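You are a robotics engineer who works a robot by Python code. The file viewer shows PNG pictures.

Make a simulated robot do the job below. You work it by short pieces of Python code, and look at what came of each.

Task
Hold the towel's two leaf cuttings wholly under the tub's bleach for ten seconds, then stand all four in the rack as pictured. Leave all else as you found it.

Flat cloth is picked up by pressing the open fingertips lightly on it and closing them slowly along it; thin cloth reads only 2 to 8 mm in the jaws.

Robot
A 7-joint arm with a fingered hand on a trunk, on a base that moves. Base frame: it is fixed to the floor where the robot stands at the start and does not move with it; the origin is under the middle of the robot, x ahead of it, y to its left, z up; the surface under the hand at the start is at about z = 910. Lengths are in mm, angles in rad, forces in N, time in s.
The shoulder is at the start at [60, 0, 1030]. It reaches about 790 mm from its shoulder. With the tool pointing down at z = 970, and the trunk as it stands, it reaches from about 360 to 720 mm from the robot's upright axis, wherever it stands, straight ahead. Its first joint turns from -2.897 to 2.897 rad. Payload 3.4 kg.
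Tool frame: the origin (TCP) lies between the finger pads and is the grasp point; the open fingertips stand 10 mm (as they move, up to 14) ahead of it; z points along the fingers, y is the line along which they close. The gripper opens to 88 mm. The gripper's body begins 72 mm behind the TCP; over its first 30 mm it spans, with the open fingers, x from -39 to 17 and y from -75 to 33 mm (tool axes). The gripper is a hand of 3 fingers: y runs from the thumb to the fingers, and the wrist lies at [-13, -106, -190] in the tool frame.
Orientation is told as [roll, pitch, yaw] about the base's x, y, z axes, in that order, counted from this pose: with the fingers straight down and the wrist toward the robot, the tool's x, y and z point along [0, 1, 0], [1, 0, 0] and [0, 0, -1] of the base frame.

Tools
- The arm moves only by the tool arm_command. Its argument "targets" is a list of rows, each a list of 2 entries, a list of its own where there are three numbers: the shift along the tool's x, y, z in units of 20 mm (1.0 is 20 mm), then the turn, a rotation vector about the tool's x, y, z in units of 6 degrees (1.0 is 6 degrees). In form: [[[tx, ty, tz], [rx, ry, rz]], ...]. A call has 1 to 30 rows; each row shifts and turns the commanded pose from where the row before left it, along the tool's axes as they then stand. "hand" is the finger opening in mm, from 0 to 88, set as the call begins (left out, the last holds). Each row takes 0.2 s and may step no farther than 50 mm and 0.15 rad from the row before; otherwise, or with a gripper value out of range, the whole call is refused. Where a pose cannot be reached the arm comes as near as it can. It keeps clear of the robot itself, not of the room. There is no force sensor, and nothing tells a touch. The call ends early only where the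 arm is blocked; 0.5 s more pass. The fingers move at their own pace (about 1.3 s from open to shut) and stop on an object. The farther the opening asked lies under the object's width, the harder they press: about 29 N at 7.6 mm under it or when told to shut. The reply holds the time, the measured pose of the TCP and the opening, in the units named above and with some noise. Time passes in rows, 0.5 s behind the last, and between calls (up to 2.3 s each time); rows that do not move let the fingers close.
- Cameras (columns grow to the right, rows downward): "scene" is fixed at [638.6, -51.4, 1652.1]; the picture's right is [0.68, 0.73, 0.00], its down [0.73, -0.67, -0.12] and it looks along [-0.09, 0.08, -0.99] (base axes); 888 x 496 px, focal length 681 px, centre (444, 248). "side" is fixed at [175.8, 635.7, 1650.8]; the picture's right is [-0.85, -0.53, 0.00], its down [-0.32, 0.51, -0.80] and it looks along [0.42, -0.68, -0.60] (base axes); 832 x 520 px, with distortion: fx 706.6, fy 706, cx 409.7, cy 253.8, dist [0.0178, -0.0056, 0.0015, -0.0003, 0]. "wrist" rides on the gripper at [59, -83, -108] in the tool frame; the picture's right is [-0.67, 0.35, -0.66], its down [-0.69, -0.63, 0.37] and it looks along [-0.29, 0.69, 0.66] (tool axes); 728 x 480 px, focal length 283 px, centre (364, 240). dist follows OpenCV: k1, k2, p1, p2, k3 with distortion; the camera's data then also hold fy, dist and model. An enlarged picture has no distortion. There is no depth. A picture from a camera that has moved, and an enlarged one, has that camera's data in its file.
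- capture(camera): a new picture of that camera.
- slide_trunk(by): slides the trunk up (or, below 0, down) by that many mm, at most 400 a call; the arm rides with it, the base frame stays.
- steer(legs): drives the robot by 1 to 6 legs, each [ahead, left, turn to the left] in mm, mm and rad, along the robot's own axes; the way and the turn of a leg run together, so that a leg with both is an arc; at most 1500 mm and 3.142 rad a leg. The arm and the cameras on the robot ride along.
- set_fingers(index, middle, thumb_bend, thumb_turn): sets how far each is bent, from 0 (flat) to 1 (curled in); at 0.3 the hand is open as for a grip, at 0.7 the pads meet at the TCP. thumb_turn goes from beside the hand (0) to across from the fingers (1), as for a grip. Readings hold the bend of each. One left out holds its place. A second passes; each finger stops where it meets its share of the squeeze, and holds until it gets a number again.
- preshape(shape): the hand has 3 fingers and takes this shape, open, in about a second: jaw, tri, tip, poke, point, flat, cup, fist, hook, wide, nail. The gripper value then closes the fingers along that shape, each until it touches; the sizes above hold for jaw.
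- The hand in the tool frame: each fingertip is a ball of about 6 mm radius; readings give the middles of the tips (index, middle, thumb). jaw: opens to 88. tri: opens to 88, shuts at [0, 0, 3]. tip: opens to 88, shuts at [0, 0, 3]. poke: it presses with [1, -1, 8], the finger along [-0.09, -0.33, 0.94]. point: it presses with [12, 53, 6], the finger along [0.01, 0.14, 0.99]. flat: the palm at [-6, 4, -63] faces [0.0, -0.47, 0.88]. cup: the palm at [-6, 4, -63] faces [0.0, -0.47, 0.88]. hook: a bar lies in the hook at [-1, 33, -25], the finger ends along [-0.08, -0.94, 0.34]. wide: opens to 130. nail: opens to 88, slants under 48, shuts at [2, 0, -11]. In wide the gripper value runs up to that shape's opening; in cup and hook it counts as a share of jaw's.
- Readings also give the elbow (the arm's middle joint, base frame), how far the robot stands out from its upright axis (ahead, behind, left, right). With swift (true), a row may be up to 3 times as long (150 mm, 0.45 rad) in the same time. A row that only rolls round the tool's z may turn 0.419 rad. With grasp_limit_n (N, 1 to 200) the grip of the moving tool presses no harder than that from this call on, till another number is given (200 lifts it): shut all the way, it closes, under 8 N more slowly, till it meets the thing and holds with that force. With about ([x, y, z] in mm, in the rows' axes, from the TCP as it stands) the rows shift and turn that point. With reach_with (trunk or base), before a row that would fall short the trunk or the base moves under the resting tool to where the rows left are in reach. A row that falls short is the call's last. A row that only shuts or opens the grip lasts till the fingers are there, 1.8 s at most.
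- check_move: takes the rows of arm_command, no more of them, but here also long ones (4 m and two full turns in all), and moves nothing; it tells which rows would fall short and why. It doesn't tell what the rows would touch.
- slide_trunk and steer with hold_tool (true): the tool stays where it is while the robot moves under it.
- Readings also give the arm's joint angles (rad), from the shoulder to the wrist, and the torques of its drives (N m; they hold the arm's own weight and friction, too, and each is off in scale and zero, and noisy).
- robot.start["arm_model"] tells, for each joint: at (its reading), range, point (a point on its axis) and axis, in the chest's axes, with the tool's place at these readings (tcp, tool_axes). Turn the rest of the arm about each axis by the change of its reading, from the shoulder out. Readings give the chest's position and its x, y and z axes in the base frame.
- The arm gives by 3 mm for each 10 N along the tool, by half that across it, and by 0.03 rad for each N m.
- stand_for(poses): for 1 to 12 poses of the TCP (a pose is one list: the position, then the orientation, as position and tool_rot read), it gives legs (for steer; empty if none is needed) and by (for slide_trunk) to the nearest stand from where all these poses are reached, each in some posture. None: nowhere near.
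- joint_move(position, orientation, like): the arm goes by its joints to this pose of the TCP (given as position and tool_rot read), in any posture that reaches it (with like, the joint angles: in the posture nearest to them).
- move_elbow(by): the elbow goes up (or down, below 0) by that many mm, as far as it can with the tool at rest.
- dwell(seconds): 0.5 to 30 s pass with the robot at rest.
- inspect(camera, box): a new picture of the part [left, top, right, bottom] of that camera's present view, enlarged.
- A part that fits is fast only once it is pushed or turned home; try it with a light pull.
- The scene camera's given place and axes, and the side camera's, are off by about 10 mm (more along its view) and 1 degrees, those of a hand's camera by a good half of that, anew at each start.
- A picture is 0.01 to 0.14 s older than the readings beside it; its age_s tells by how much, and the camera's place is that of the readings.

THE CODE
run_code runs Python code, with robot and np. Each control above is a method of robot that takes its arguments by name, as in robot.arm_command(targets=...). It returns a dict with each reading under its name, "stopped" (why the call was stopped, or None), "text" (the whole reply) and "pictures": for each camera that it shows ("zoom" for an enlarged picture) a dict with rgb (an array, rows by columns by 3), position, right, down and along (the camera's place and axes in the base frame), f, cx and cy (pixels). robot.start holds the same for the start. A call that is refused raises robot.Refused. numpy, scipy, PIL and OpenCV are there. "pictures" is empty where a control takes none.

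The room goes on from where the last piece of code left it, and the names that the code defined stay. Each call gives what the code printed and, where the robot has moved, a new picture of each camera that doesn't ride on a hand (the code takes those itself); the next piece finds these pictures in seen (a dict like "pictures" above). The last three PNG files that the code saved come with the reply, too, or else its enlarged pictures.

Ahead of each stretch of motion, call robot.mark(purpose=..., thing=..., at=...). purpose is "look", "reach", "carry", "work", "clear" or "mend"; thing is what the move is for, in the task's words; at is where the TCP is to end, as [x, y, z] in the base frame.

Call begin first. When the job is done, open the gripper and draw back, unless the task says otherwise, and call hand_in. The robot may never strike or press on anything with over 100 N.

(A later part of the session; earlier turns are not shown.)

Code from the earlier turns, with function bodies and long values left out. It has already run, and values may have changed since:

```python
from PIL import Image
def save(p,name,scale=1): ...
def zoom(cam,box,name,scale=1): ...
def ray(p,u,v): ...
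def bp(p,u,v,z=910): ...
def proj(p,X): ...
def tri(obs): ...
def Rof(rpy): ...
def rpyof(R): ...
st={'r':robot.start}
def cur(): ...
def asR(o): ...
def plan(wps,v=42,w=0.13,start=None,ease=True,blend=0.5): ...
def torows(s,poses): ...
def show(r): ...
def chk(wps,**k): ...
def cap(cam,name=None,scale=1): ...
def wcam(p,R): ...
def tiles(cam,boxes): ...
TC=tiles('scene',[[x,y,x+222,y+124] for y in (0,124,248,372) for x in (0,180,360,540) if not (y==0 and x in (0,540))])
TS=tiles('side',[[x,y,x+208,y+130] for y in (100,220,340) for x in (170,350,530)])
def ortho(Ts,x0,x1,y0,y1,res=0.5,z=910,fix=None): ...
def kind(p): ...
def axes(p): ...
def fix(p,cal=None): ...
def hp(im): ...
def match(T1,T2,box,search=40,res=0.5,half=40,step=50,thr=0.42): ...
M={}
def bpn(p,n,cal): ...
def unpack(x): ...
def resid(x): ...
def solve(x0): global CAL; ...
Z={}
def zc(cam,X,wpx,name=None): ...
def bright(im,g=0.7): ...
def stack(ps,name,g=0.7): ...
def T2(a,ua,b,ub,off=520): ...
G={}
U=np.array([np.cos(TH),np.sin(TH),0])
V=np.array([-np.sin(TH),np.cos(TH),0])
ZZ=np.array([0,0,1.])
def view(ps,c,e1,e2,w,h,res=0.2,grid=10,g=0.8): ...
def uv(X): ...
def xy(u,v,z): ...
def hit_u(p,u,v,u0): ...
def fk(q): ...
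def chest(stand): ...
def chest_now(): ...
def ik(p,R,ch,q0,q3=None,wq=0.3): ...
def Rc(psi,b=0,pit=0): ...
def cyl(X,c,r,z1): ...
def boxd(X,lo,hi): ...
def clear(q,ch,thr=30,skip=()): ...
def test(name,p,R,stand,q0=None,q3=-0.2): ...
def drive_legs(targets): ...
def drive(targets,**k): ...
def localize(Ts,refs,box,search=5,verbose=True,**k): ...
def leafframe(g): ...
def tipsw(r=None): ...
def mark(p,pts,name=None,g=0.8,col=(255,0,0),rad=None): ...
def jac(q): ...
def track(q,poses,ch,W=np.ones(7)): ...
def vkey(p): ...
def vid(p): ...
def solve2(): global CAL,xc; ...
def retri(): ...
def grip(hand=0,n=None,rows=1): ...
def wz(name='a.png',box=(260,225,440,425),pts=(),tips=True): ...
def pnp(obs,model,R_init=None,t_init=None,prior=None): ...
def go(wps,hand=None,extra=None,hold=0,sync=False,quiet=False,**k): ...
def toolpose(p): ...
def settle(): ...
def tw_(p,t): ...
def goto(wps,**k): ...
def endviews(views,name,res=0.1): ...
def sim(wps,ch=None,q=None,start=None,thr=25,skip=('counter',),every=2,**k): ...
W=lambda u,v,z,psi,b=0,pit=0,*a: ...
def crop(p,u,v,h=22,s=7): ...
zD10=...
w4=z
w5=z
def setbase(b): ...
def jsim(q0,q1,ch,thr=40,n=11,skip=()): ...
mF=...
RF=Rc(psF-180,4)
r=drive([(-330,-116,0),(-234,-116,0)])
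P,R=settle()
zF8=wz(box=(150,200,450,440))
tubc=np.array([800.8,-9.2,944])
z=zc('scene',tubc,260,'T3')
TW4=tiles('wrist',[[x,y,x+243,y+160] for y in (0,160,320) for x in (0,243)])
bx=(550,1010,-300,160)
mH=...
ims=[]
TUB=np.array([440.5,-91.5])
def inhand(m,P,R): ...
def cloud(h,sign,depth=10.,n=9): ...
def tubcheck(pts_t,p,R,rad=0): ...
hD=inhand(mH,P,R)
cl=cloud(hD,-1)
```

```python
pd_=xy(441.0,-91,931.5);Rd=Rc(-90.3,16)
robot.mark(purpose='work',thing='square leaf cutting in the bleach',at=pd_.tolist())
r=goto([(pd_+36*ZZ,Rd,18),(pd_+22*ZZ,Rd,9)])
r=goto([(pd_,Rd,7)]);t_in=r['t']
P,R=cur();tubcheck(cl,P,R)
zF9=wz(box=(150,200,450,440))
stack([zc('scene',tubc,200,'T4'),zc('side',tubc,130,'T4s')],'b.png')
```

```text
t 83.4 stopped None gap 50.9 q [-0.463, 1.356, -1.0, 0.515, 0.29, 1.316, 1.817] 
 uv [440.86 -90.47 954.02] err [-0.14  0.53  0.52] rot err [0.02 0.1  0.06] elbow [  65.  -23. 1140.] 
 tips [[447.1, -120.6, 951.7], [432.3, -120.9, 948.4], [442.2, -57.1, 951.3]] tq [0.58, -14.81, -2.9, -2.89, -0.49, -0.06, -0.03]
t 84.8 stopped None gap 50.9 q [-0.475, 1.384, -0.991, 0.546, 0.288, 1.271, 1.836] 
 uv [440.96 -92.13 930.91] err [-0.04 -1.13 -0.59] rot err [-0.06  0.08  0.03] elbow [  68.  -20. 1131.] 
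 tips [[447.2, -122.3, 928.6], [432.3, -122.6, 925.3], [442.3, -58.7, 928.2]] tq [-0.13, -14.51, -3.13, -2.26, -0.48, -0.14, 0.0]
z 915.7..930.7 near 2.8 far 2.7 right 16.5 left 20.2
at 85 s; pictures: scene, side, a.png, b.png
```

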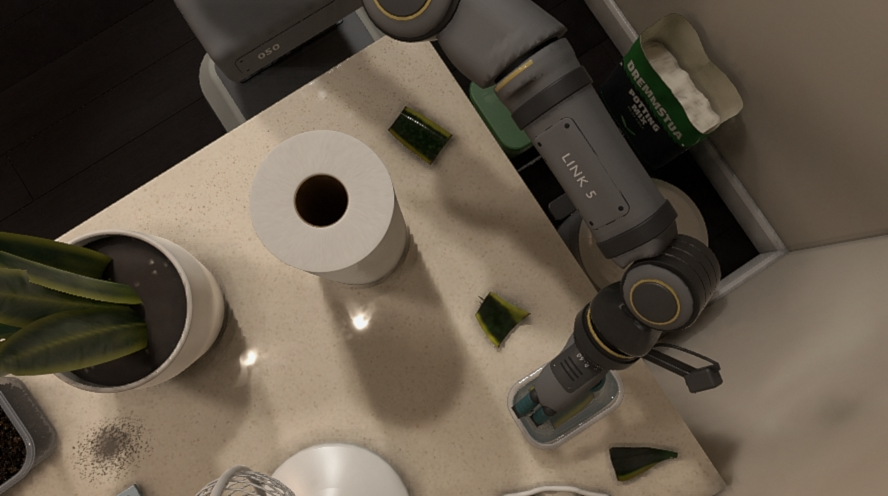

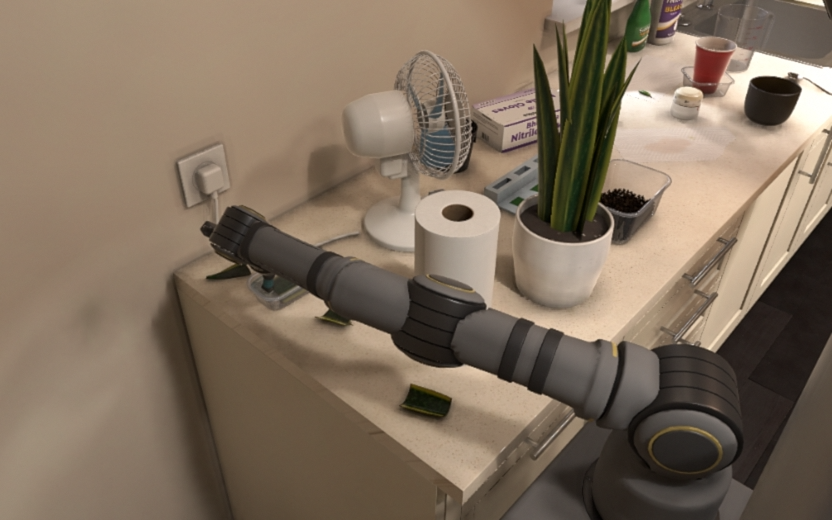

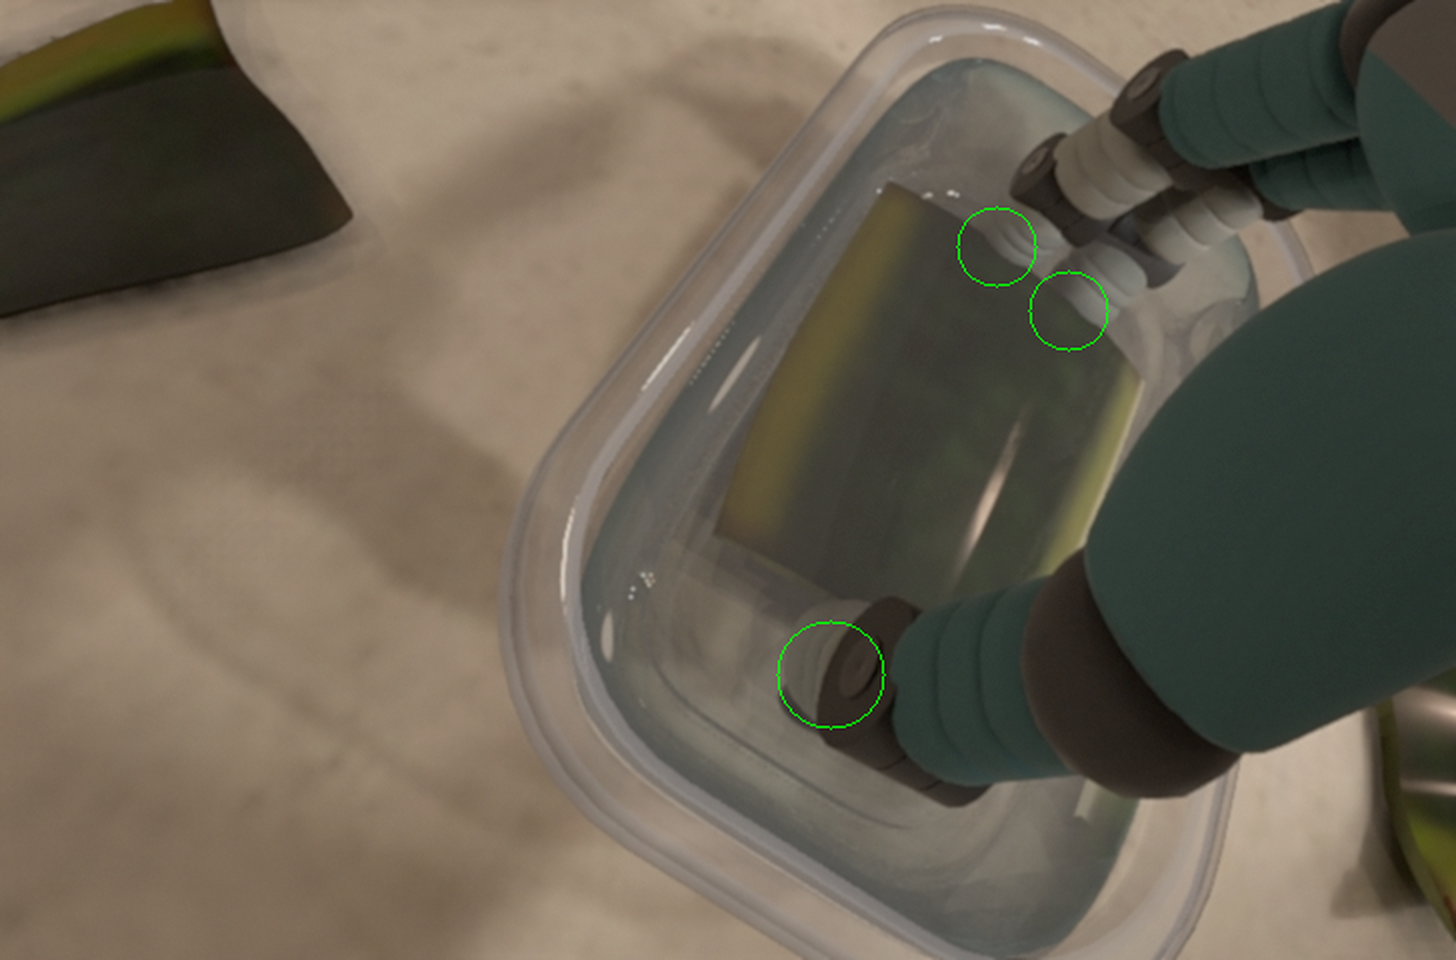

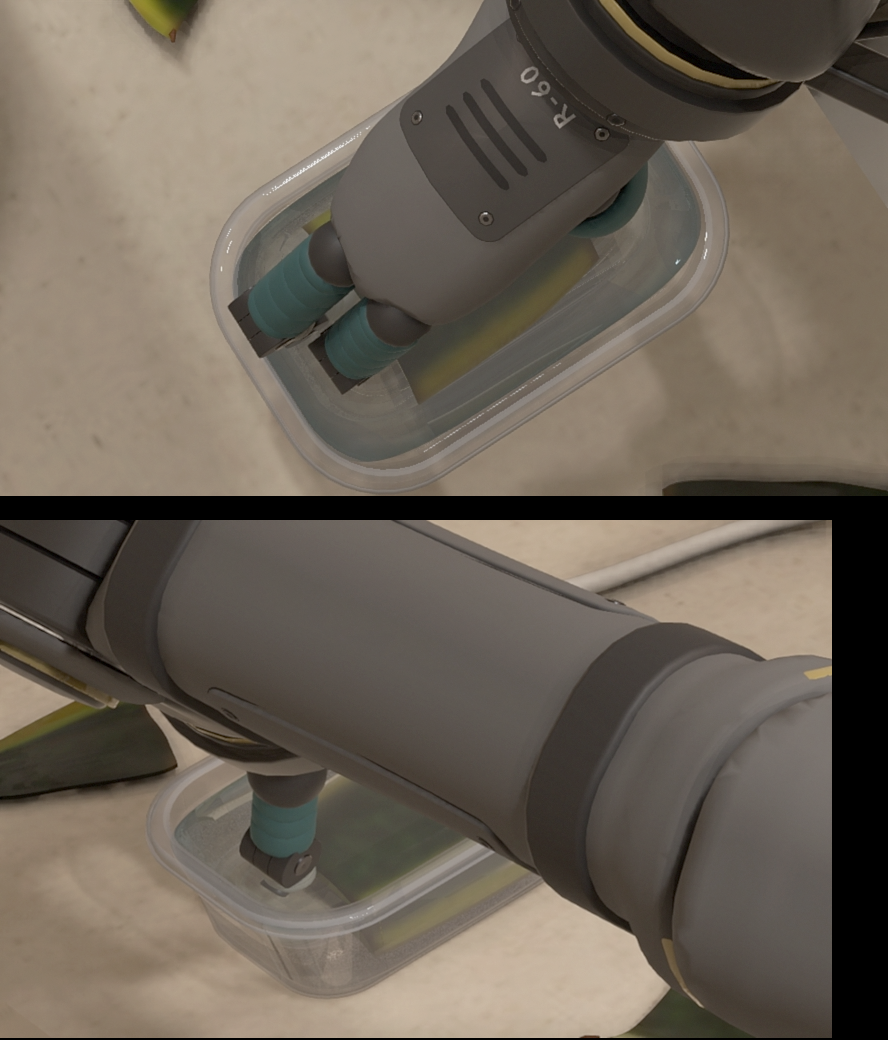

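```python
r=robot.dwell(seconds=10.3);st['r']=r;show(r);print('under since',t_in)
P,R=settle();tubcheck(cl,P,R);zF10=wz(box=(150,200,450,440))
for psi,v0 in [(-180,-42),(-165,-42),(-150,-42)]:
    print('psi',psi)
    ws=[(P+45*ZZ,R,12),W(300,-60,985,-100,12),W(150,-35,975,(psi-100)/2,8),W(30,v0,955,psi,6.5),W(11,v0,921,psi,6.5)]
    sim(ws,every=4,skip=('counter','tub'))
```

```text
t 95.1 pos [805.5, -6.7, 932.1] rot [0.276, 0.0, -1.755] gap 50.9 stopped None 
 q [-0.475, 1.382, -0.991, 0.548, 0.29, 1.271, 1.836] elbow [451.9, 132.9, 1127.0] base [137.3, 96.2, -0.184] trunk [-572.0, 18.0]
under since 84.8
z 915.8..930.8 near 2.9 far 2.6 right 16.5 left 20.3
psi -180
0 [-0.47, 1.37, -0.99, 0.54, 0.29, 1.28, 1.83] e0 [  67.  -20. 1130.] [ 377.   14. 1116.] {}
4 [-0.63, 1.21, -1.03, 0.82, 0.26, 1.26, 1.79] e0 [  42.   12. 1173.] [ 354.   23. 1158.] {}
8 [-1.12, 0.98, -1.16, 1.48, 0.22, 1.32, 2.02] e0 [ -51.   76. 1232.] [ 254.   61. 1167.] {}
12 [-1.31, 0.92, -1.24, 1.71, 0.36, 1.58, 2.4] e0 [ -91.   87. 1247.] [ 209.   63. 1161.] {}
16 [-1.46, 0.85, -1.35, 2.02, 0.55, 1.65, 2.72] e0 [-121.   84. 1264.] [ 161.   16. 1148.] {}
19 [-1.54, 0.85, -1.35, 2.25, 0.7, 1.55, 2.82] e0 [-137.   89. 1263.] [ 117.   -8. 1108.] {}
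rows 20 maxerr 0.0 max dq [0.17 0.11 0.04 0.31 0.06 0.08 0.1 ] worst {} end [-1.54, 0.85, -1.35, 2.25, 0.7, 1.55, 2.82]
psi -165
0 [-0.47, 1.37, -0.99, 0.54, 0.29, 1.28, 1.83] e0 [  67.  -20. 1130.] [ 377.   14. 1116.] {}
4 [-0.63, 1.21, -1.03, 0.82, 0.26, 1.26, 1.79] e0 [  42.   12. 1173.] [ 354.   23. 1158.] {}
8 [-1.15, 0.96, -1.17, 1.52, 0.22, 1.31, 2.03] e0 [ -58.   78. 1236.] [ 247.   62. 1167.] {}
12 [-1.42, 0.87, -1.28, 1.84, 0.35, 1.54, 2.41] e0 [-114.   87. 1258.] [ 182.   62. 1158.] {}
16 [-1.63, 0.81, -1.38, 2.21, 0.56, 1.54, 2.7] e0 [-154.   84. 1272.] [ 115.   18. 1126.] {}
17 [-1.63, 0.83, -1.34, 2.25, 0.6, 1.48, 2.7] e0 [-155.   88. 1268.] [ 105.   18. 1108.] {}
rows 18 maxerr 0.0 max dq [0.17 0.11 0.04 0.31 0.06 0.08 0.1 ] worst {} end [-1.63, 0.83, -1.34, 2.25, 0.6, 1.48, 2.7]
psi -150
0 [-0.47, 1.37, -0.99, 0.54, 0.29, 1.28, 1.83] e0 [  67.  -20. 1130.] [ 377.   14. 1115.] {}
4 [-0.58, 1.24, -1.02, 0.74, 0.27, 1.28, 1.79] e0 [  50.    3. 1165.] [ 362.   20. 1157.] {}
8 [-1.15, 0.96, -1.17, 1.52, 0.2, 1.27, 1.98] e0 [ -57.   77. 1237.] [ 247.   60. 1167.] {}
12 [-1.52, 0.83, -1.31, 1.93, 0.31, 1.46, 2.36] e0 [-134.   86. 1266.] [ 158.   66. 1156.] {}
16 [-1.74, 0.8, -1.34, 2.28, 0.5, 1.4, 2.59] e0 [-176.   84. 1273.] [  86.   40. 1108.] {}
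rows 17 maxerr 0.0 max dq [0.18 0.1  0.05 0.29 0.06 0.06 0.1 ] worst {} end [-1.74, 0.8, -1.34, 2.28, 0.5, 1.4, 2.59]
at 95 s; pictures: scene, side, a.png
```

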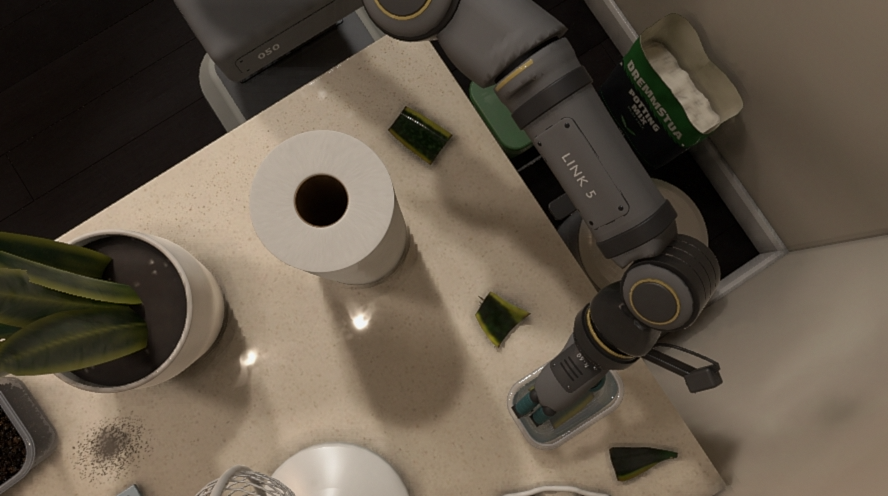

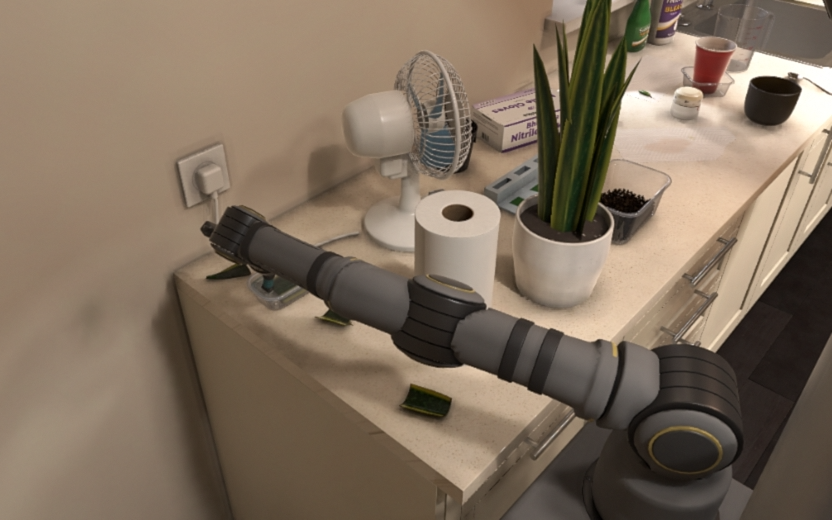

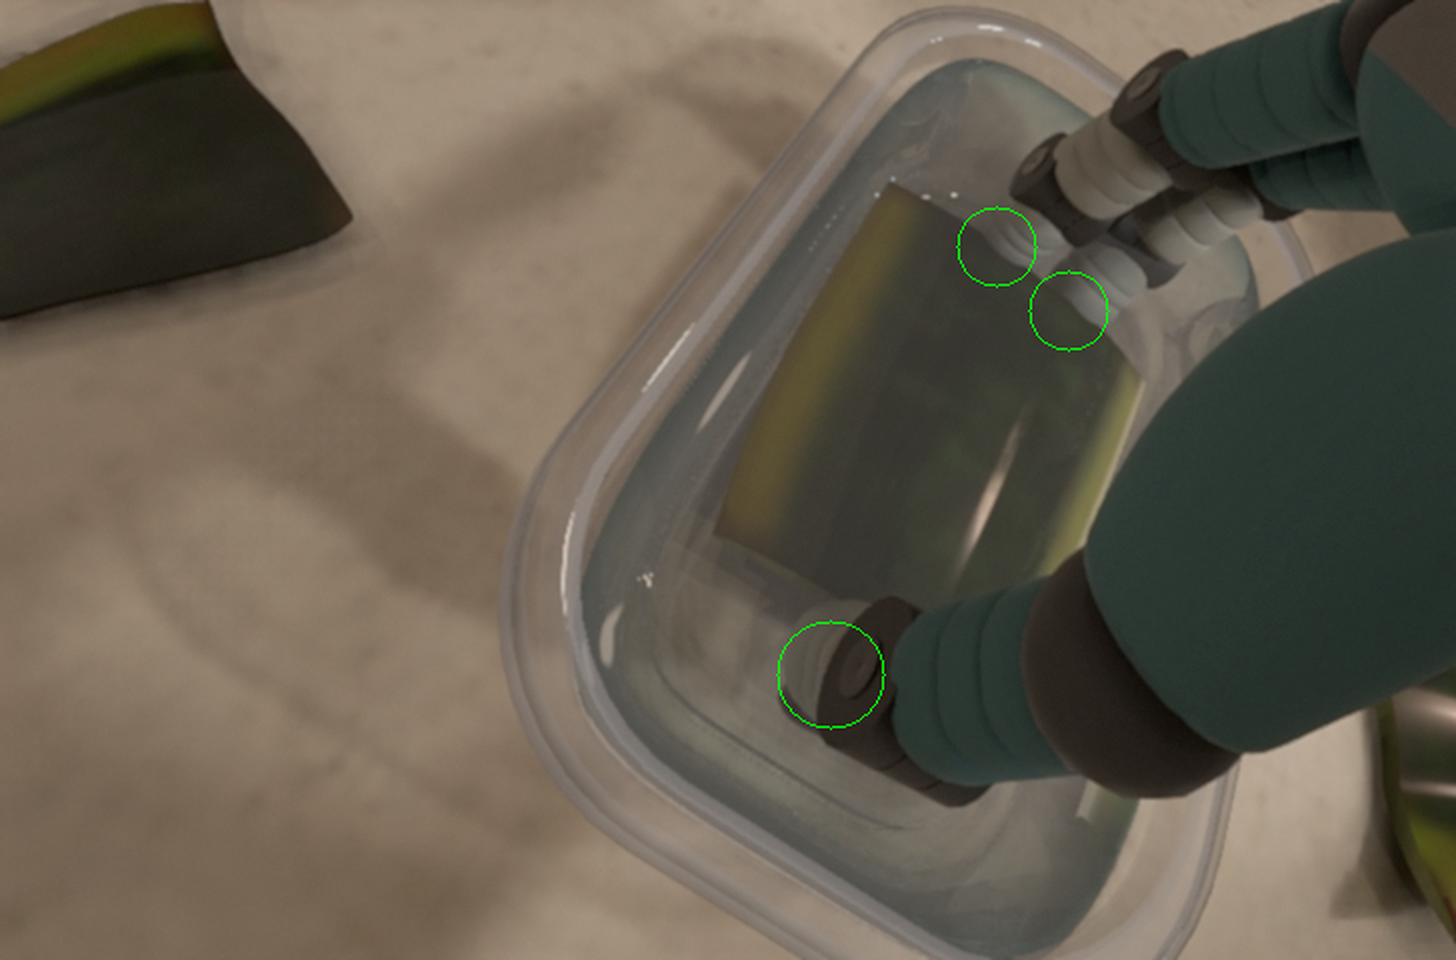

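```python
robot.mark(purpose='carry',thing='square leaf cutting',at=xy(11,-45,921).tolist())
ws=[(P+38*ZZ,R,9),(P+42*ZZ,R,1.5),W(300,-60,985,-100,12),W(150,-38,972,-135,8),W(22,-46,945,-172,6.5)]
sim(ws,every=0,skip=('counter','tub'))
r=goto(ws);print(r['fingertips'])
zF11=wz(box=(150,200,450,440))
P,R=cur()
Z['Ec']=zc('scene',xy(20,-70,920),220);Z['Es']=zc('side',xy(20,-70,920),200)
stack([Z['Ec'],Z['Es']],'b.png')
Image.fromarray(view(TC,xy(0,-170,910),-V,U,380,60,0.27)).save('c.png')
```

```text
rows 22 maxerr 0.0 max dq [0.18 0.11 0.04 0.31 0.05 0.07 0.09] worst {} end [-1.59, 0.81, -1.4, 2.2, 0.59, 1.58, 2.76]
t 100.7 stopped None gap 50.9 q [-1.583, 0.824, -1.403, 2.204, 0.597, 1.58, 2.751] 
 uv [ 21.22 -45.11 945.64] err [-0.78  0.89  0.64] rot err [-0.11 -0.04 -0.24] elbow [-143.   79. 1272.] 
 tips [[-7.8, -55.0, 942.3], [-10.3, -40.0, 941.4], [54.4, -41.3, 942.8]] tq [0.45, -5.49, -3.43, -2.4, -0.36, 0.28, -0.03]
[[5.5, 30.1, 4.0], [-9.7, 30.5, 3.1], [0.4, -33.4, 2.9]]
at 101 s; pictures: scene, side, a.png, b.png, c.png
```

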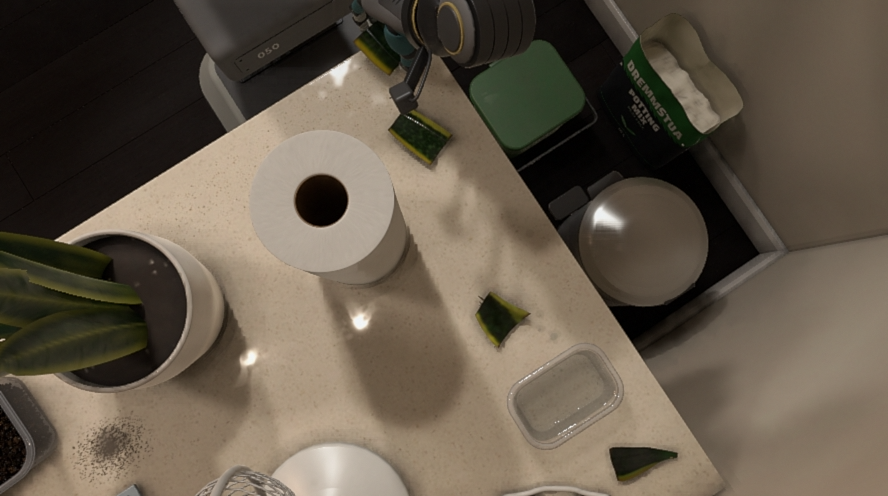

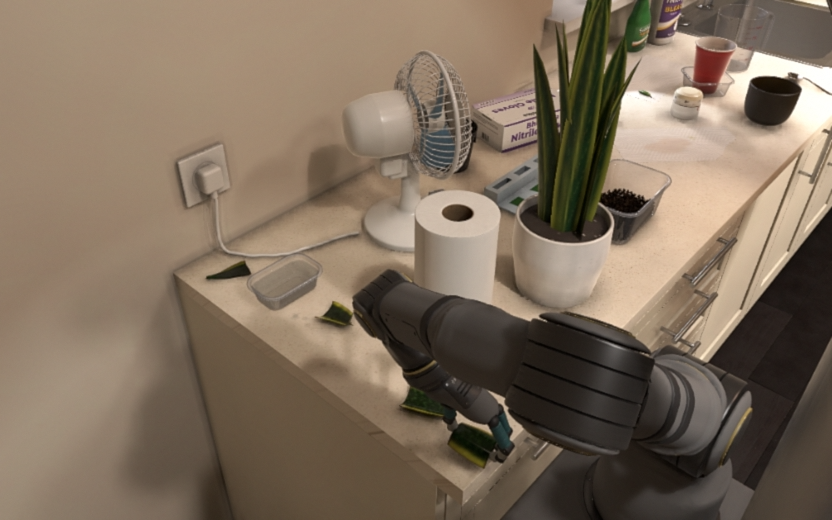

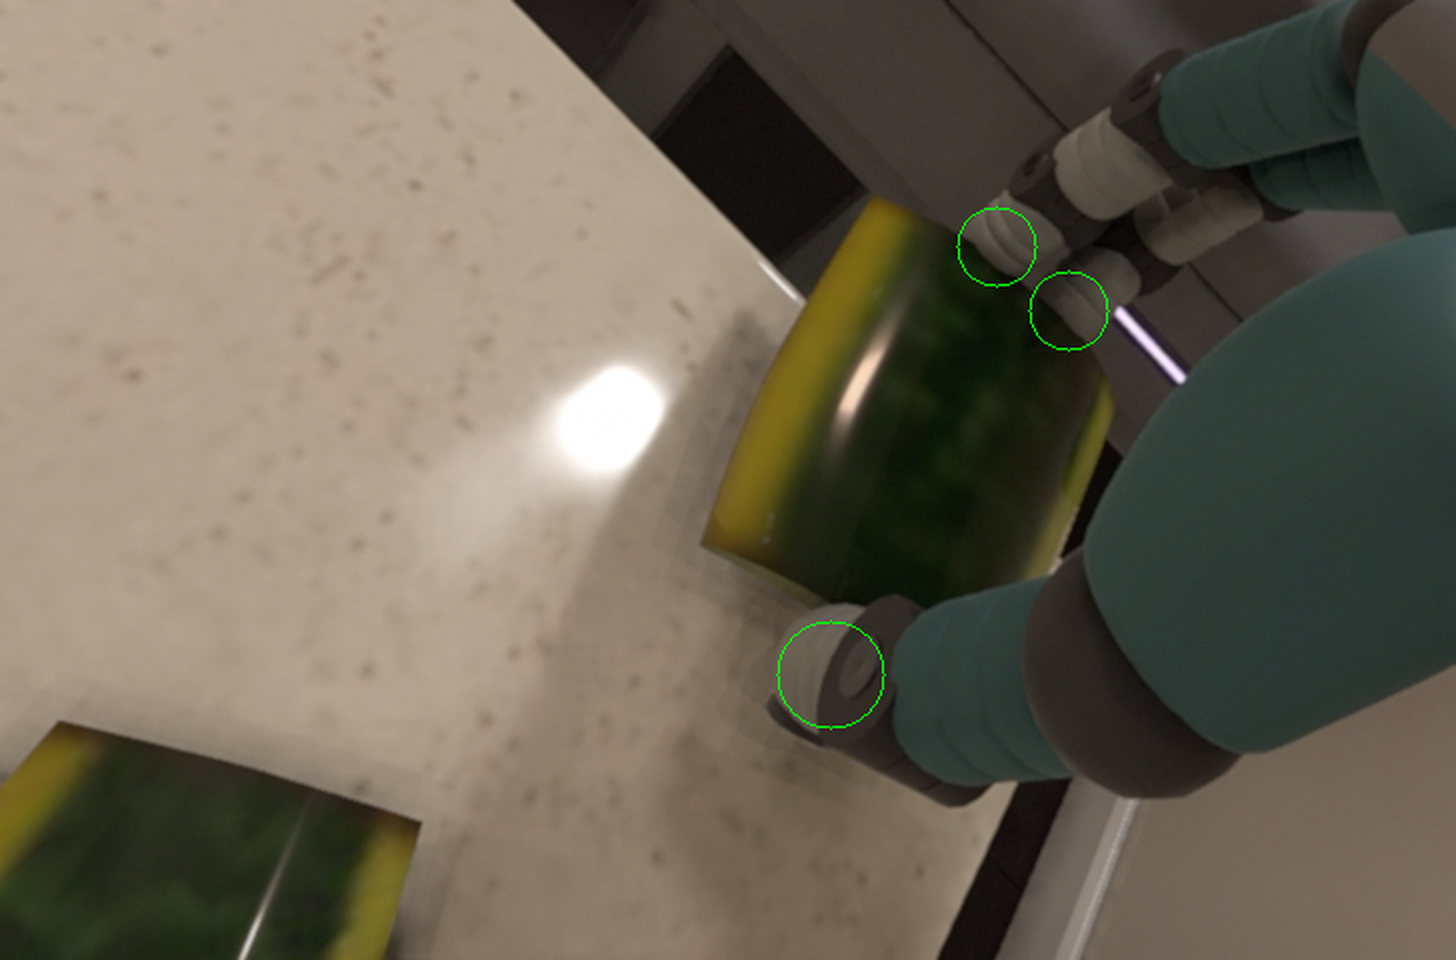

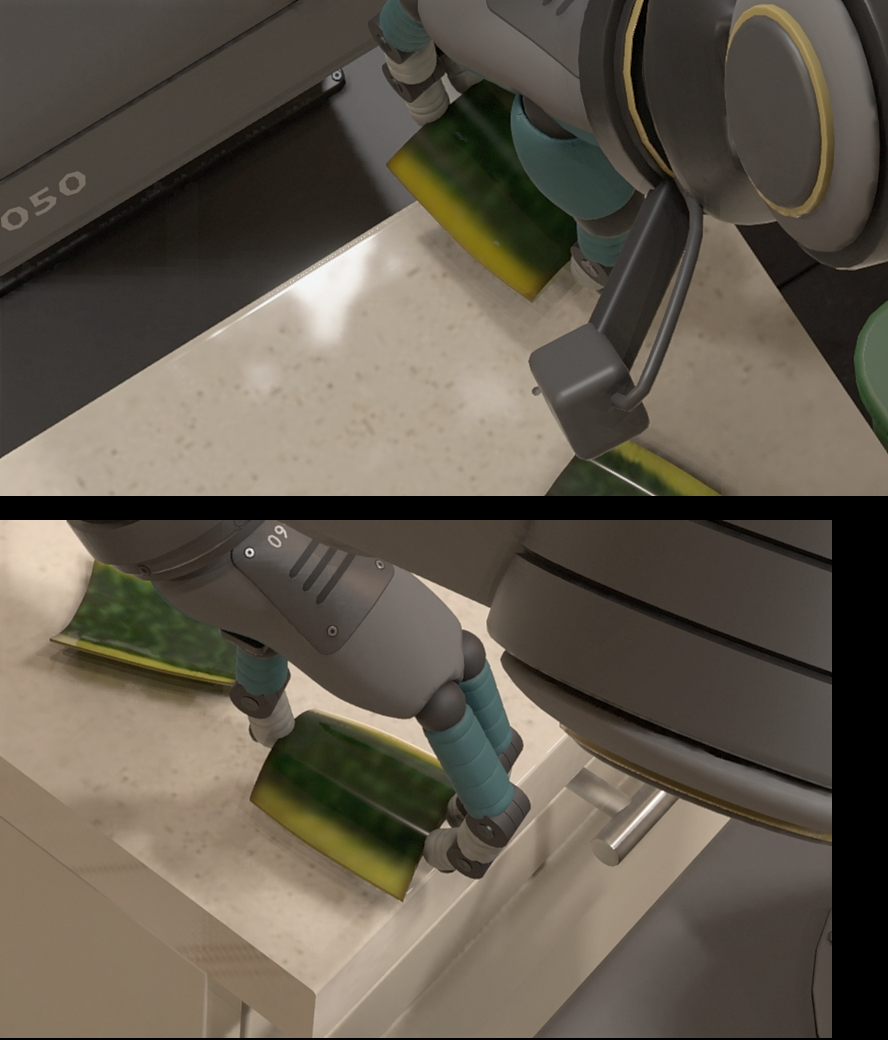

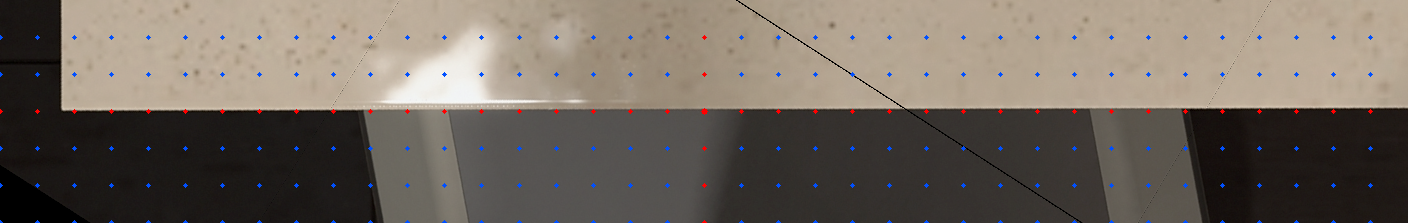

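```python
mH=pnp([(zF11,'tl',874/2,197/2),(zF11,'tr',1116/2,403/2),(zF11,'bl',701/2,544/2),(Z['Ec'],'tl',387,163),(Z['Ec'],'bl',531,301),(Z['Es'],'br',250,279),(Z['Es'],'tr',402,381)],{k:P+R@x for k,x in hD.items()})
for k in mH: print(k,uv(mH[k]),R.T@(mH[k]-P))
hD=inhand(mH,P,R)
top=(uv(mH['tl'])+uv(mH['tr']))/2;zs=np.array([mH[k][2] for k in mH]);print(top,zs)
ps_=P+U*(-18.3-top[0])-ZZ*(zs.mean()-911.0)
print(uv(ps_))
r=goto([(ps_+9*ZZ,R,12),(ps_,R,4)])
print(r['fingertips']);zF12=wz(box=(150,200,450,440));P,R=cur();print({k:uv(P+R@x) for k,x in hD.items()})
```

```text
pnp res mm [-0.19, -0.05, 0.19, 0.33, -0.21, 0.18, -0.56, -0.22, 0.07, -0.09, -0.45, -0.17, 0.38, 0.21] x [1.19, -0.54, 0.81, -0.12, 0.33, -0.07]
tl [ -3.1  -72.46 935.58] [22.51 27.79 12.7 ]
tr [ -9.61 -22.82 935.49] [-27.24  27.55   7.04]
bl [ 51.06 -59.92 935.42] [ 17.4  -27.56  12.33]
br [ 46.59 -20.75 935.34] [-21.76 -28.42   7.87]
[ -6.35 -47.64 935.53] [935.58 935.49 935.42 935.34]
[  9.27 -45.11 921.18]
t 102.0 stopped None gap 50.9 q [-1.58, 0.85, -1.339, 2.258, 0.654, 1.51, 2.742] 
 uv [  9.48 -45.16 921.51] err [ 0.21 -0.06  0.33] rot err [ 0.05 -0.12  0.12] elbow [-149.   88. 1268.] 
 tips [[-19.5, -55.2, 918.1], [-21.7, -40.8, 917.6], [42.7, -41.3, 918.8]] tq [0.2, -6.26, -3.58, -1.23, -0.22, 0.1, -0.05]
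[[5.5, 30.1, 4.0], [-9.0, 30.3, 2.8], [0.4, -33.4, 2.9]]
{'tl': array([-14.76, -72.55, 911.37]), 'tr': array([-21.38, -22.93, 911.33]), 'bl': array([ 39.37, -59.9 , 911.33]), 'br': array([ 34.82, -20.74, 911.3 ])}
at 102 s; pictures: scene, side, a.png
```

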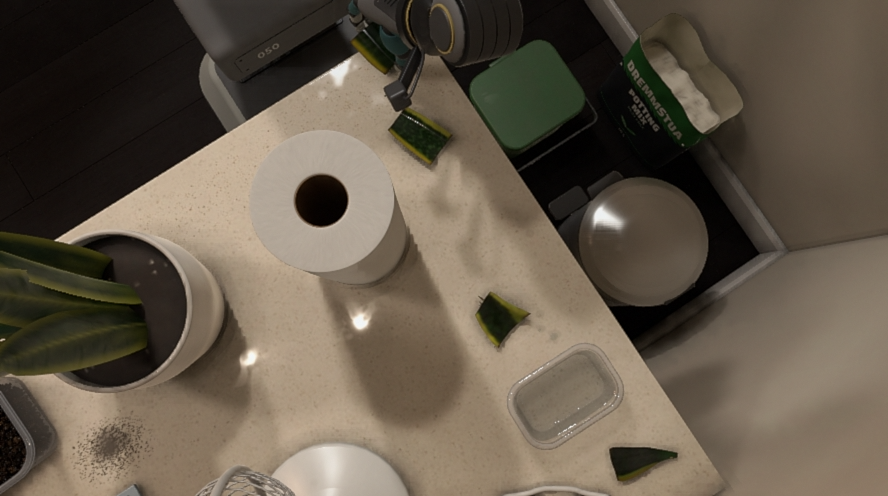

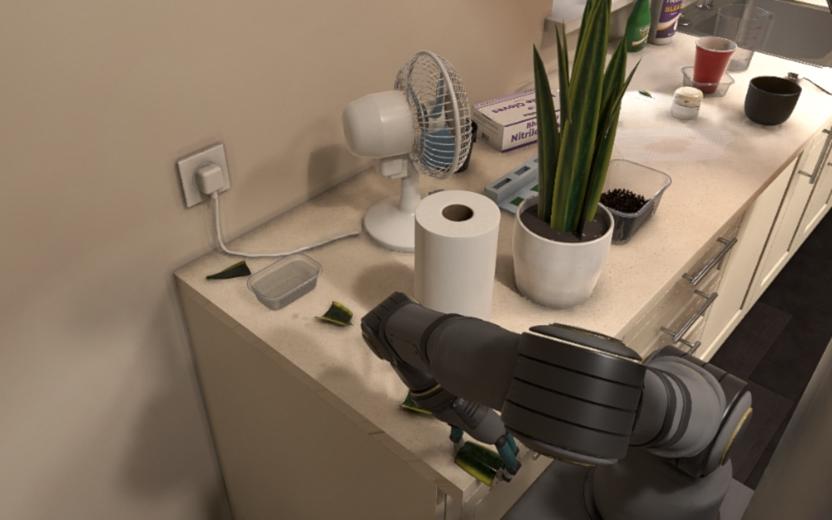

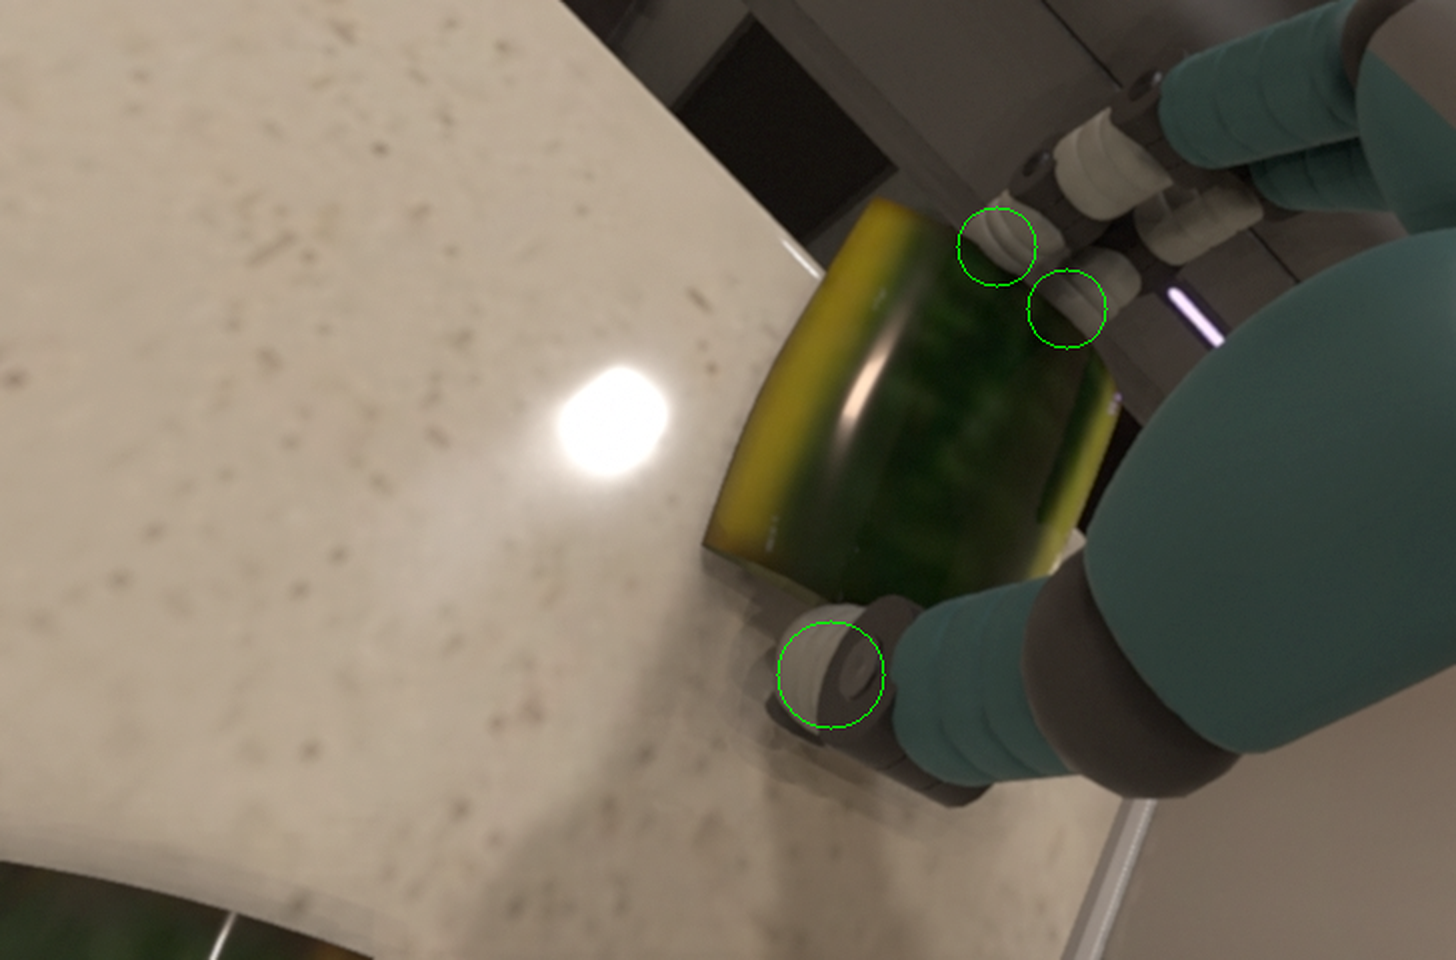

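```python
robot.mark(purpose='clear',thing='square leaf cutting',at=(P+40*ZZ).tolist())
r=grip(66,None,rows=2);P,R=settle();zF13=wz(box=(150,200,450,440))
for n in 'ABC': print(n,{k:uv(x).round(1).tolist() for k,x in G[n].items()},leafframe(G[n])[2])
```

```text
t 103.4 pos [390.7, 116.3, 920.8] rot [0.113, 0.005, 3.097] gap 66.9 stopped None 
 q [-1.58, 0.85, -1.339, 2.26, 0.654, 1.508, 2.742] elbow [258.7, 276.9, 1267.5] base [137.3, 96.2, -0.184] trunk [-572.0, 18.0]
[[5.0, 38.9, 3.6], [-9.0, 37.7, 2.1], [-0.3, -40.1, 3.9]] [0.4, 0.41, 0.39, 0.99] [array([-28.05, -56.5 , 917.59]), array([-28.76, -42.39, 917.51]), array([ 49.52, -40.67, 917.09])]
A {'bl': [84.9, -61.6, 920.0], 'br': [97.0, -92.8, 920.1], 'tl': [141.0, -35.4, 919.8], 'tr': [156.0, -74.2, 920.2]} -158.7424978704597
B {'bl': [307.9, -95.9, 919.8], 'br': [320.3, -123.3, 917.1], 'tl': [351.3, -72.6, 924.3], 'tr': [363.6, -121.5, 918.3], 'root': [304.6, -109.1, 911.4]} -163.87244347457946
C {'bl': [518.5, -81.0, 911.9], 'br': [549.0, -92.7, 917.4], 'tl': [561.9, -21.6, 913.6], 'tr': [565.2, -25.8, 915.3]} -115.2650595784881
at 103 s; pictures: scene, side, a.png
```

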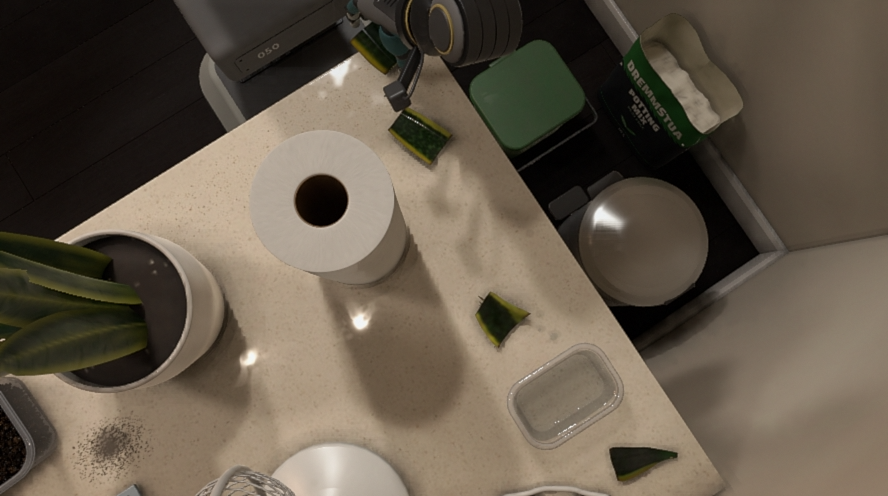

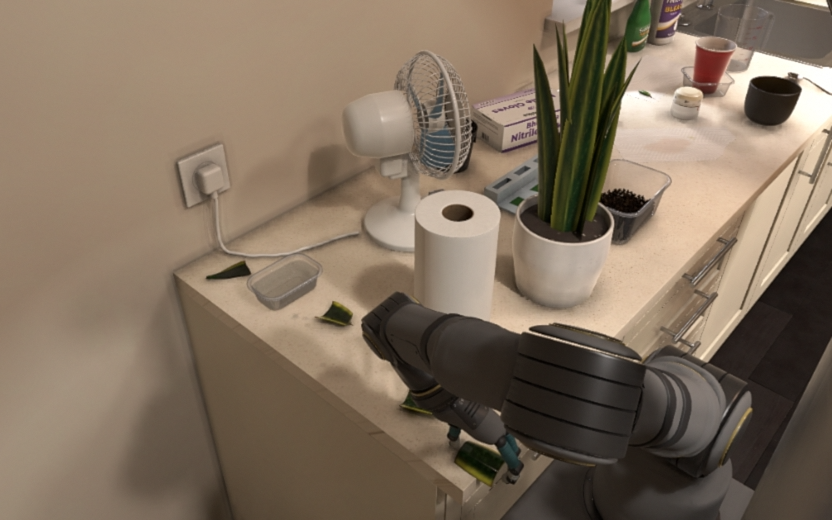

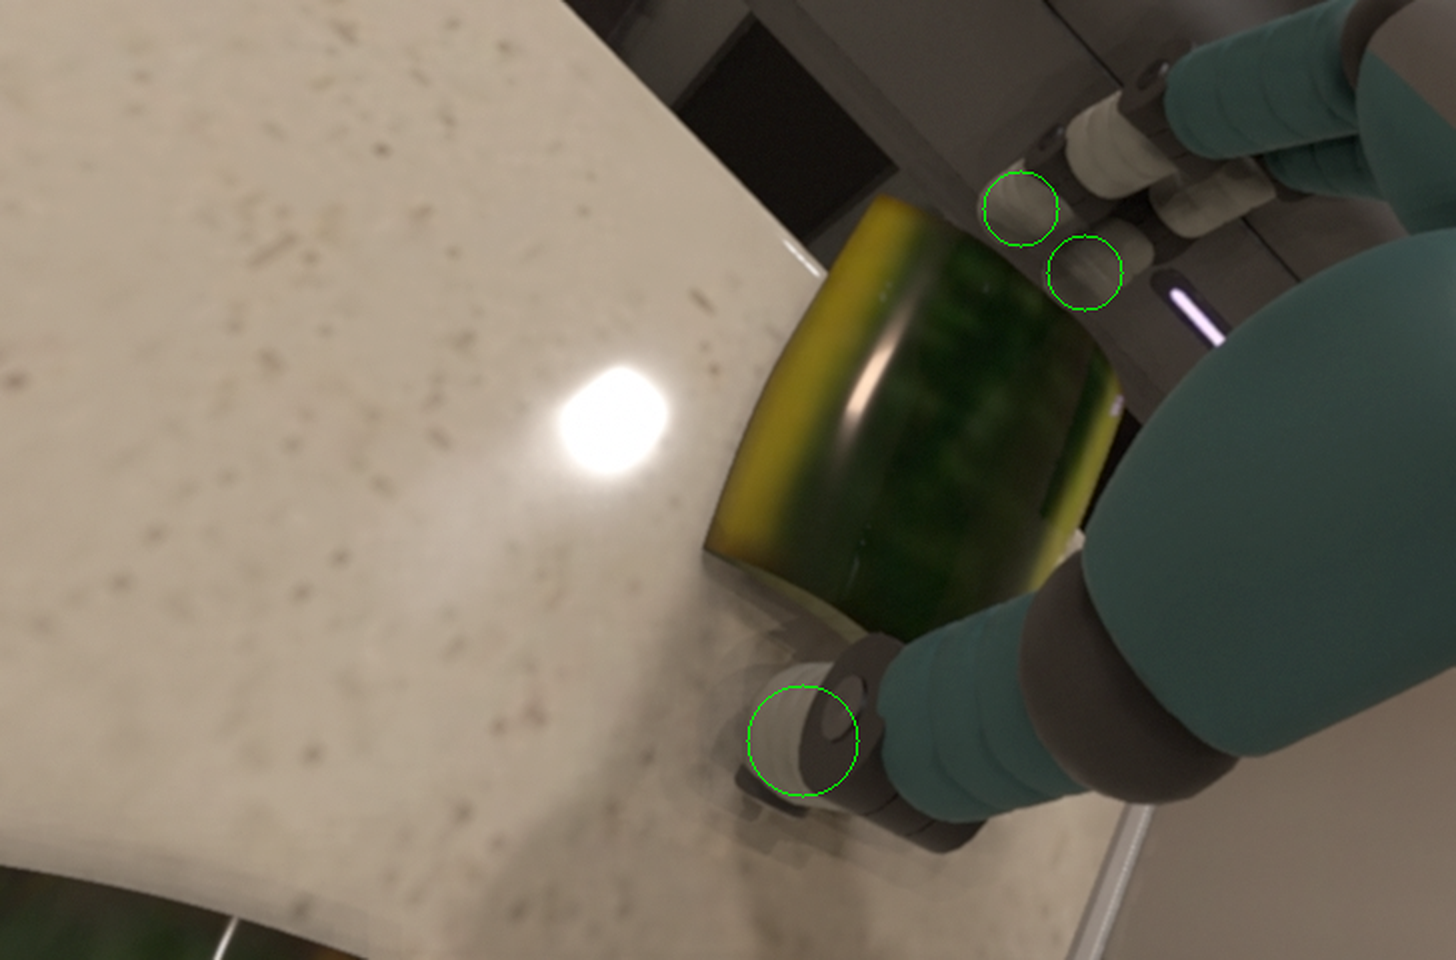

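```python
cA,dA,psA=leafframe(G['A']);xA=np.cross(ZZ,dA)
RA=Rc(psA+11,0);pA=cA-10.0*xA;pA[2]=919.6
print([ ((pA+RA@np.array(t)-cA)@xA).round(1) for t in [(5,35,3),(-9,35,3),(0,-35,3)]])
wa=[(P+26*ZZ,R,12),(pA+30*ZZ,RA,28)]
sim(wa,every=0)
robot.mark(purpose='reach',thing='oblong leaf cutting',at=pA.tolist())
r=goto(wa,hand=76)
zA1=wz(box=(200,225,440,440),pts=G['A'].values())
zA2=zc('wrist',cA,122);Image.fromarray(bright(zA2['rgb'],0.6)).resize((1456,960),Image.LANCZOS).save('b.png')
endviews([(zA2,G['A']),(w5,G['A']),(zD10,G['A']),(Z['As'],G['A'])],'c.png')
```

```text
[np.float64(1.6), np.float64(-12.2), np.float64(-16.7)]
rows 8 maxerr 0.0 max dq [0.09 0.02 0.05 0.09 0.04 0.02 0.09] worst {} end [-1.26, 0.88, -1.22, 1.86, 0.45, 1.56, 2.37]
t 105.5 stopped None gap 77.2 q [-1.25, 0.878, -1.21, 1.857, 0.445, 1.562, 2.374] 
 uv [116.45 -57.55 948.11] err [ 0.34 -0.87 -1.49] rot err [-0.12  0.09 -0.18] elbow [ -82.   77. 1258.] 
 tips [[81.9, -85.1, 944.1], [74.9, -72.8, 945.3], [154.7, -33.3, 944.2]] tq [0.34, -7.65, -4.15, -2.67, -0.38, 0.21, -0.04]
at 106 s; pictures: scene, side, a.png, b.png, c.png
```

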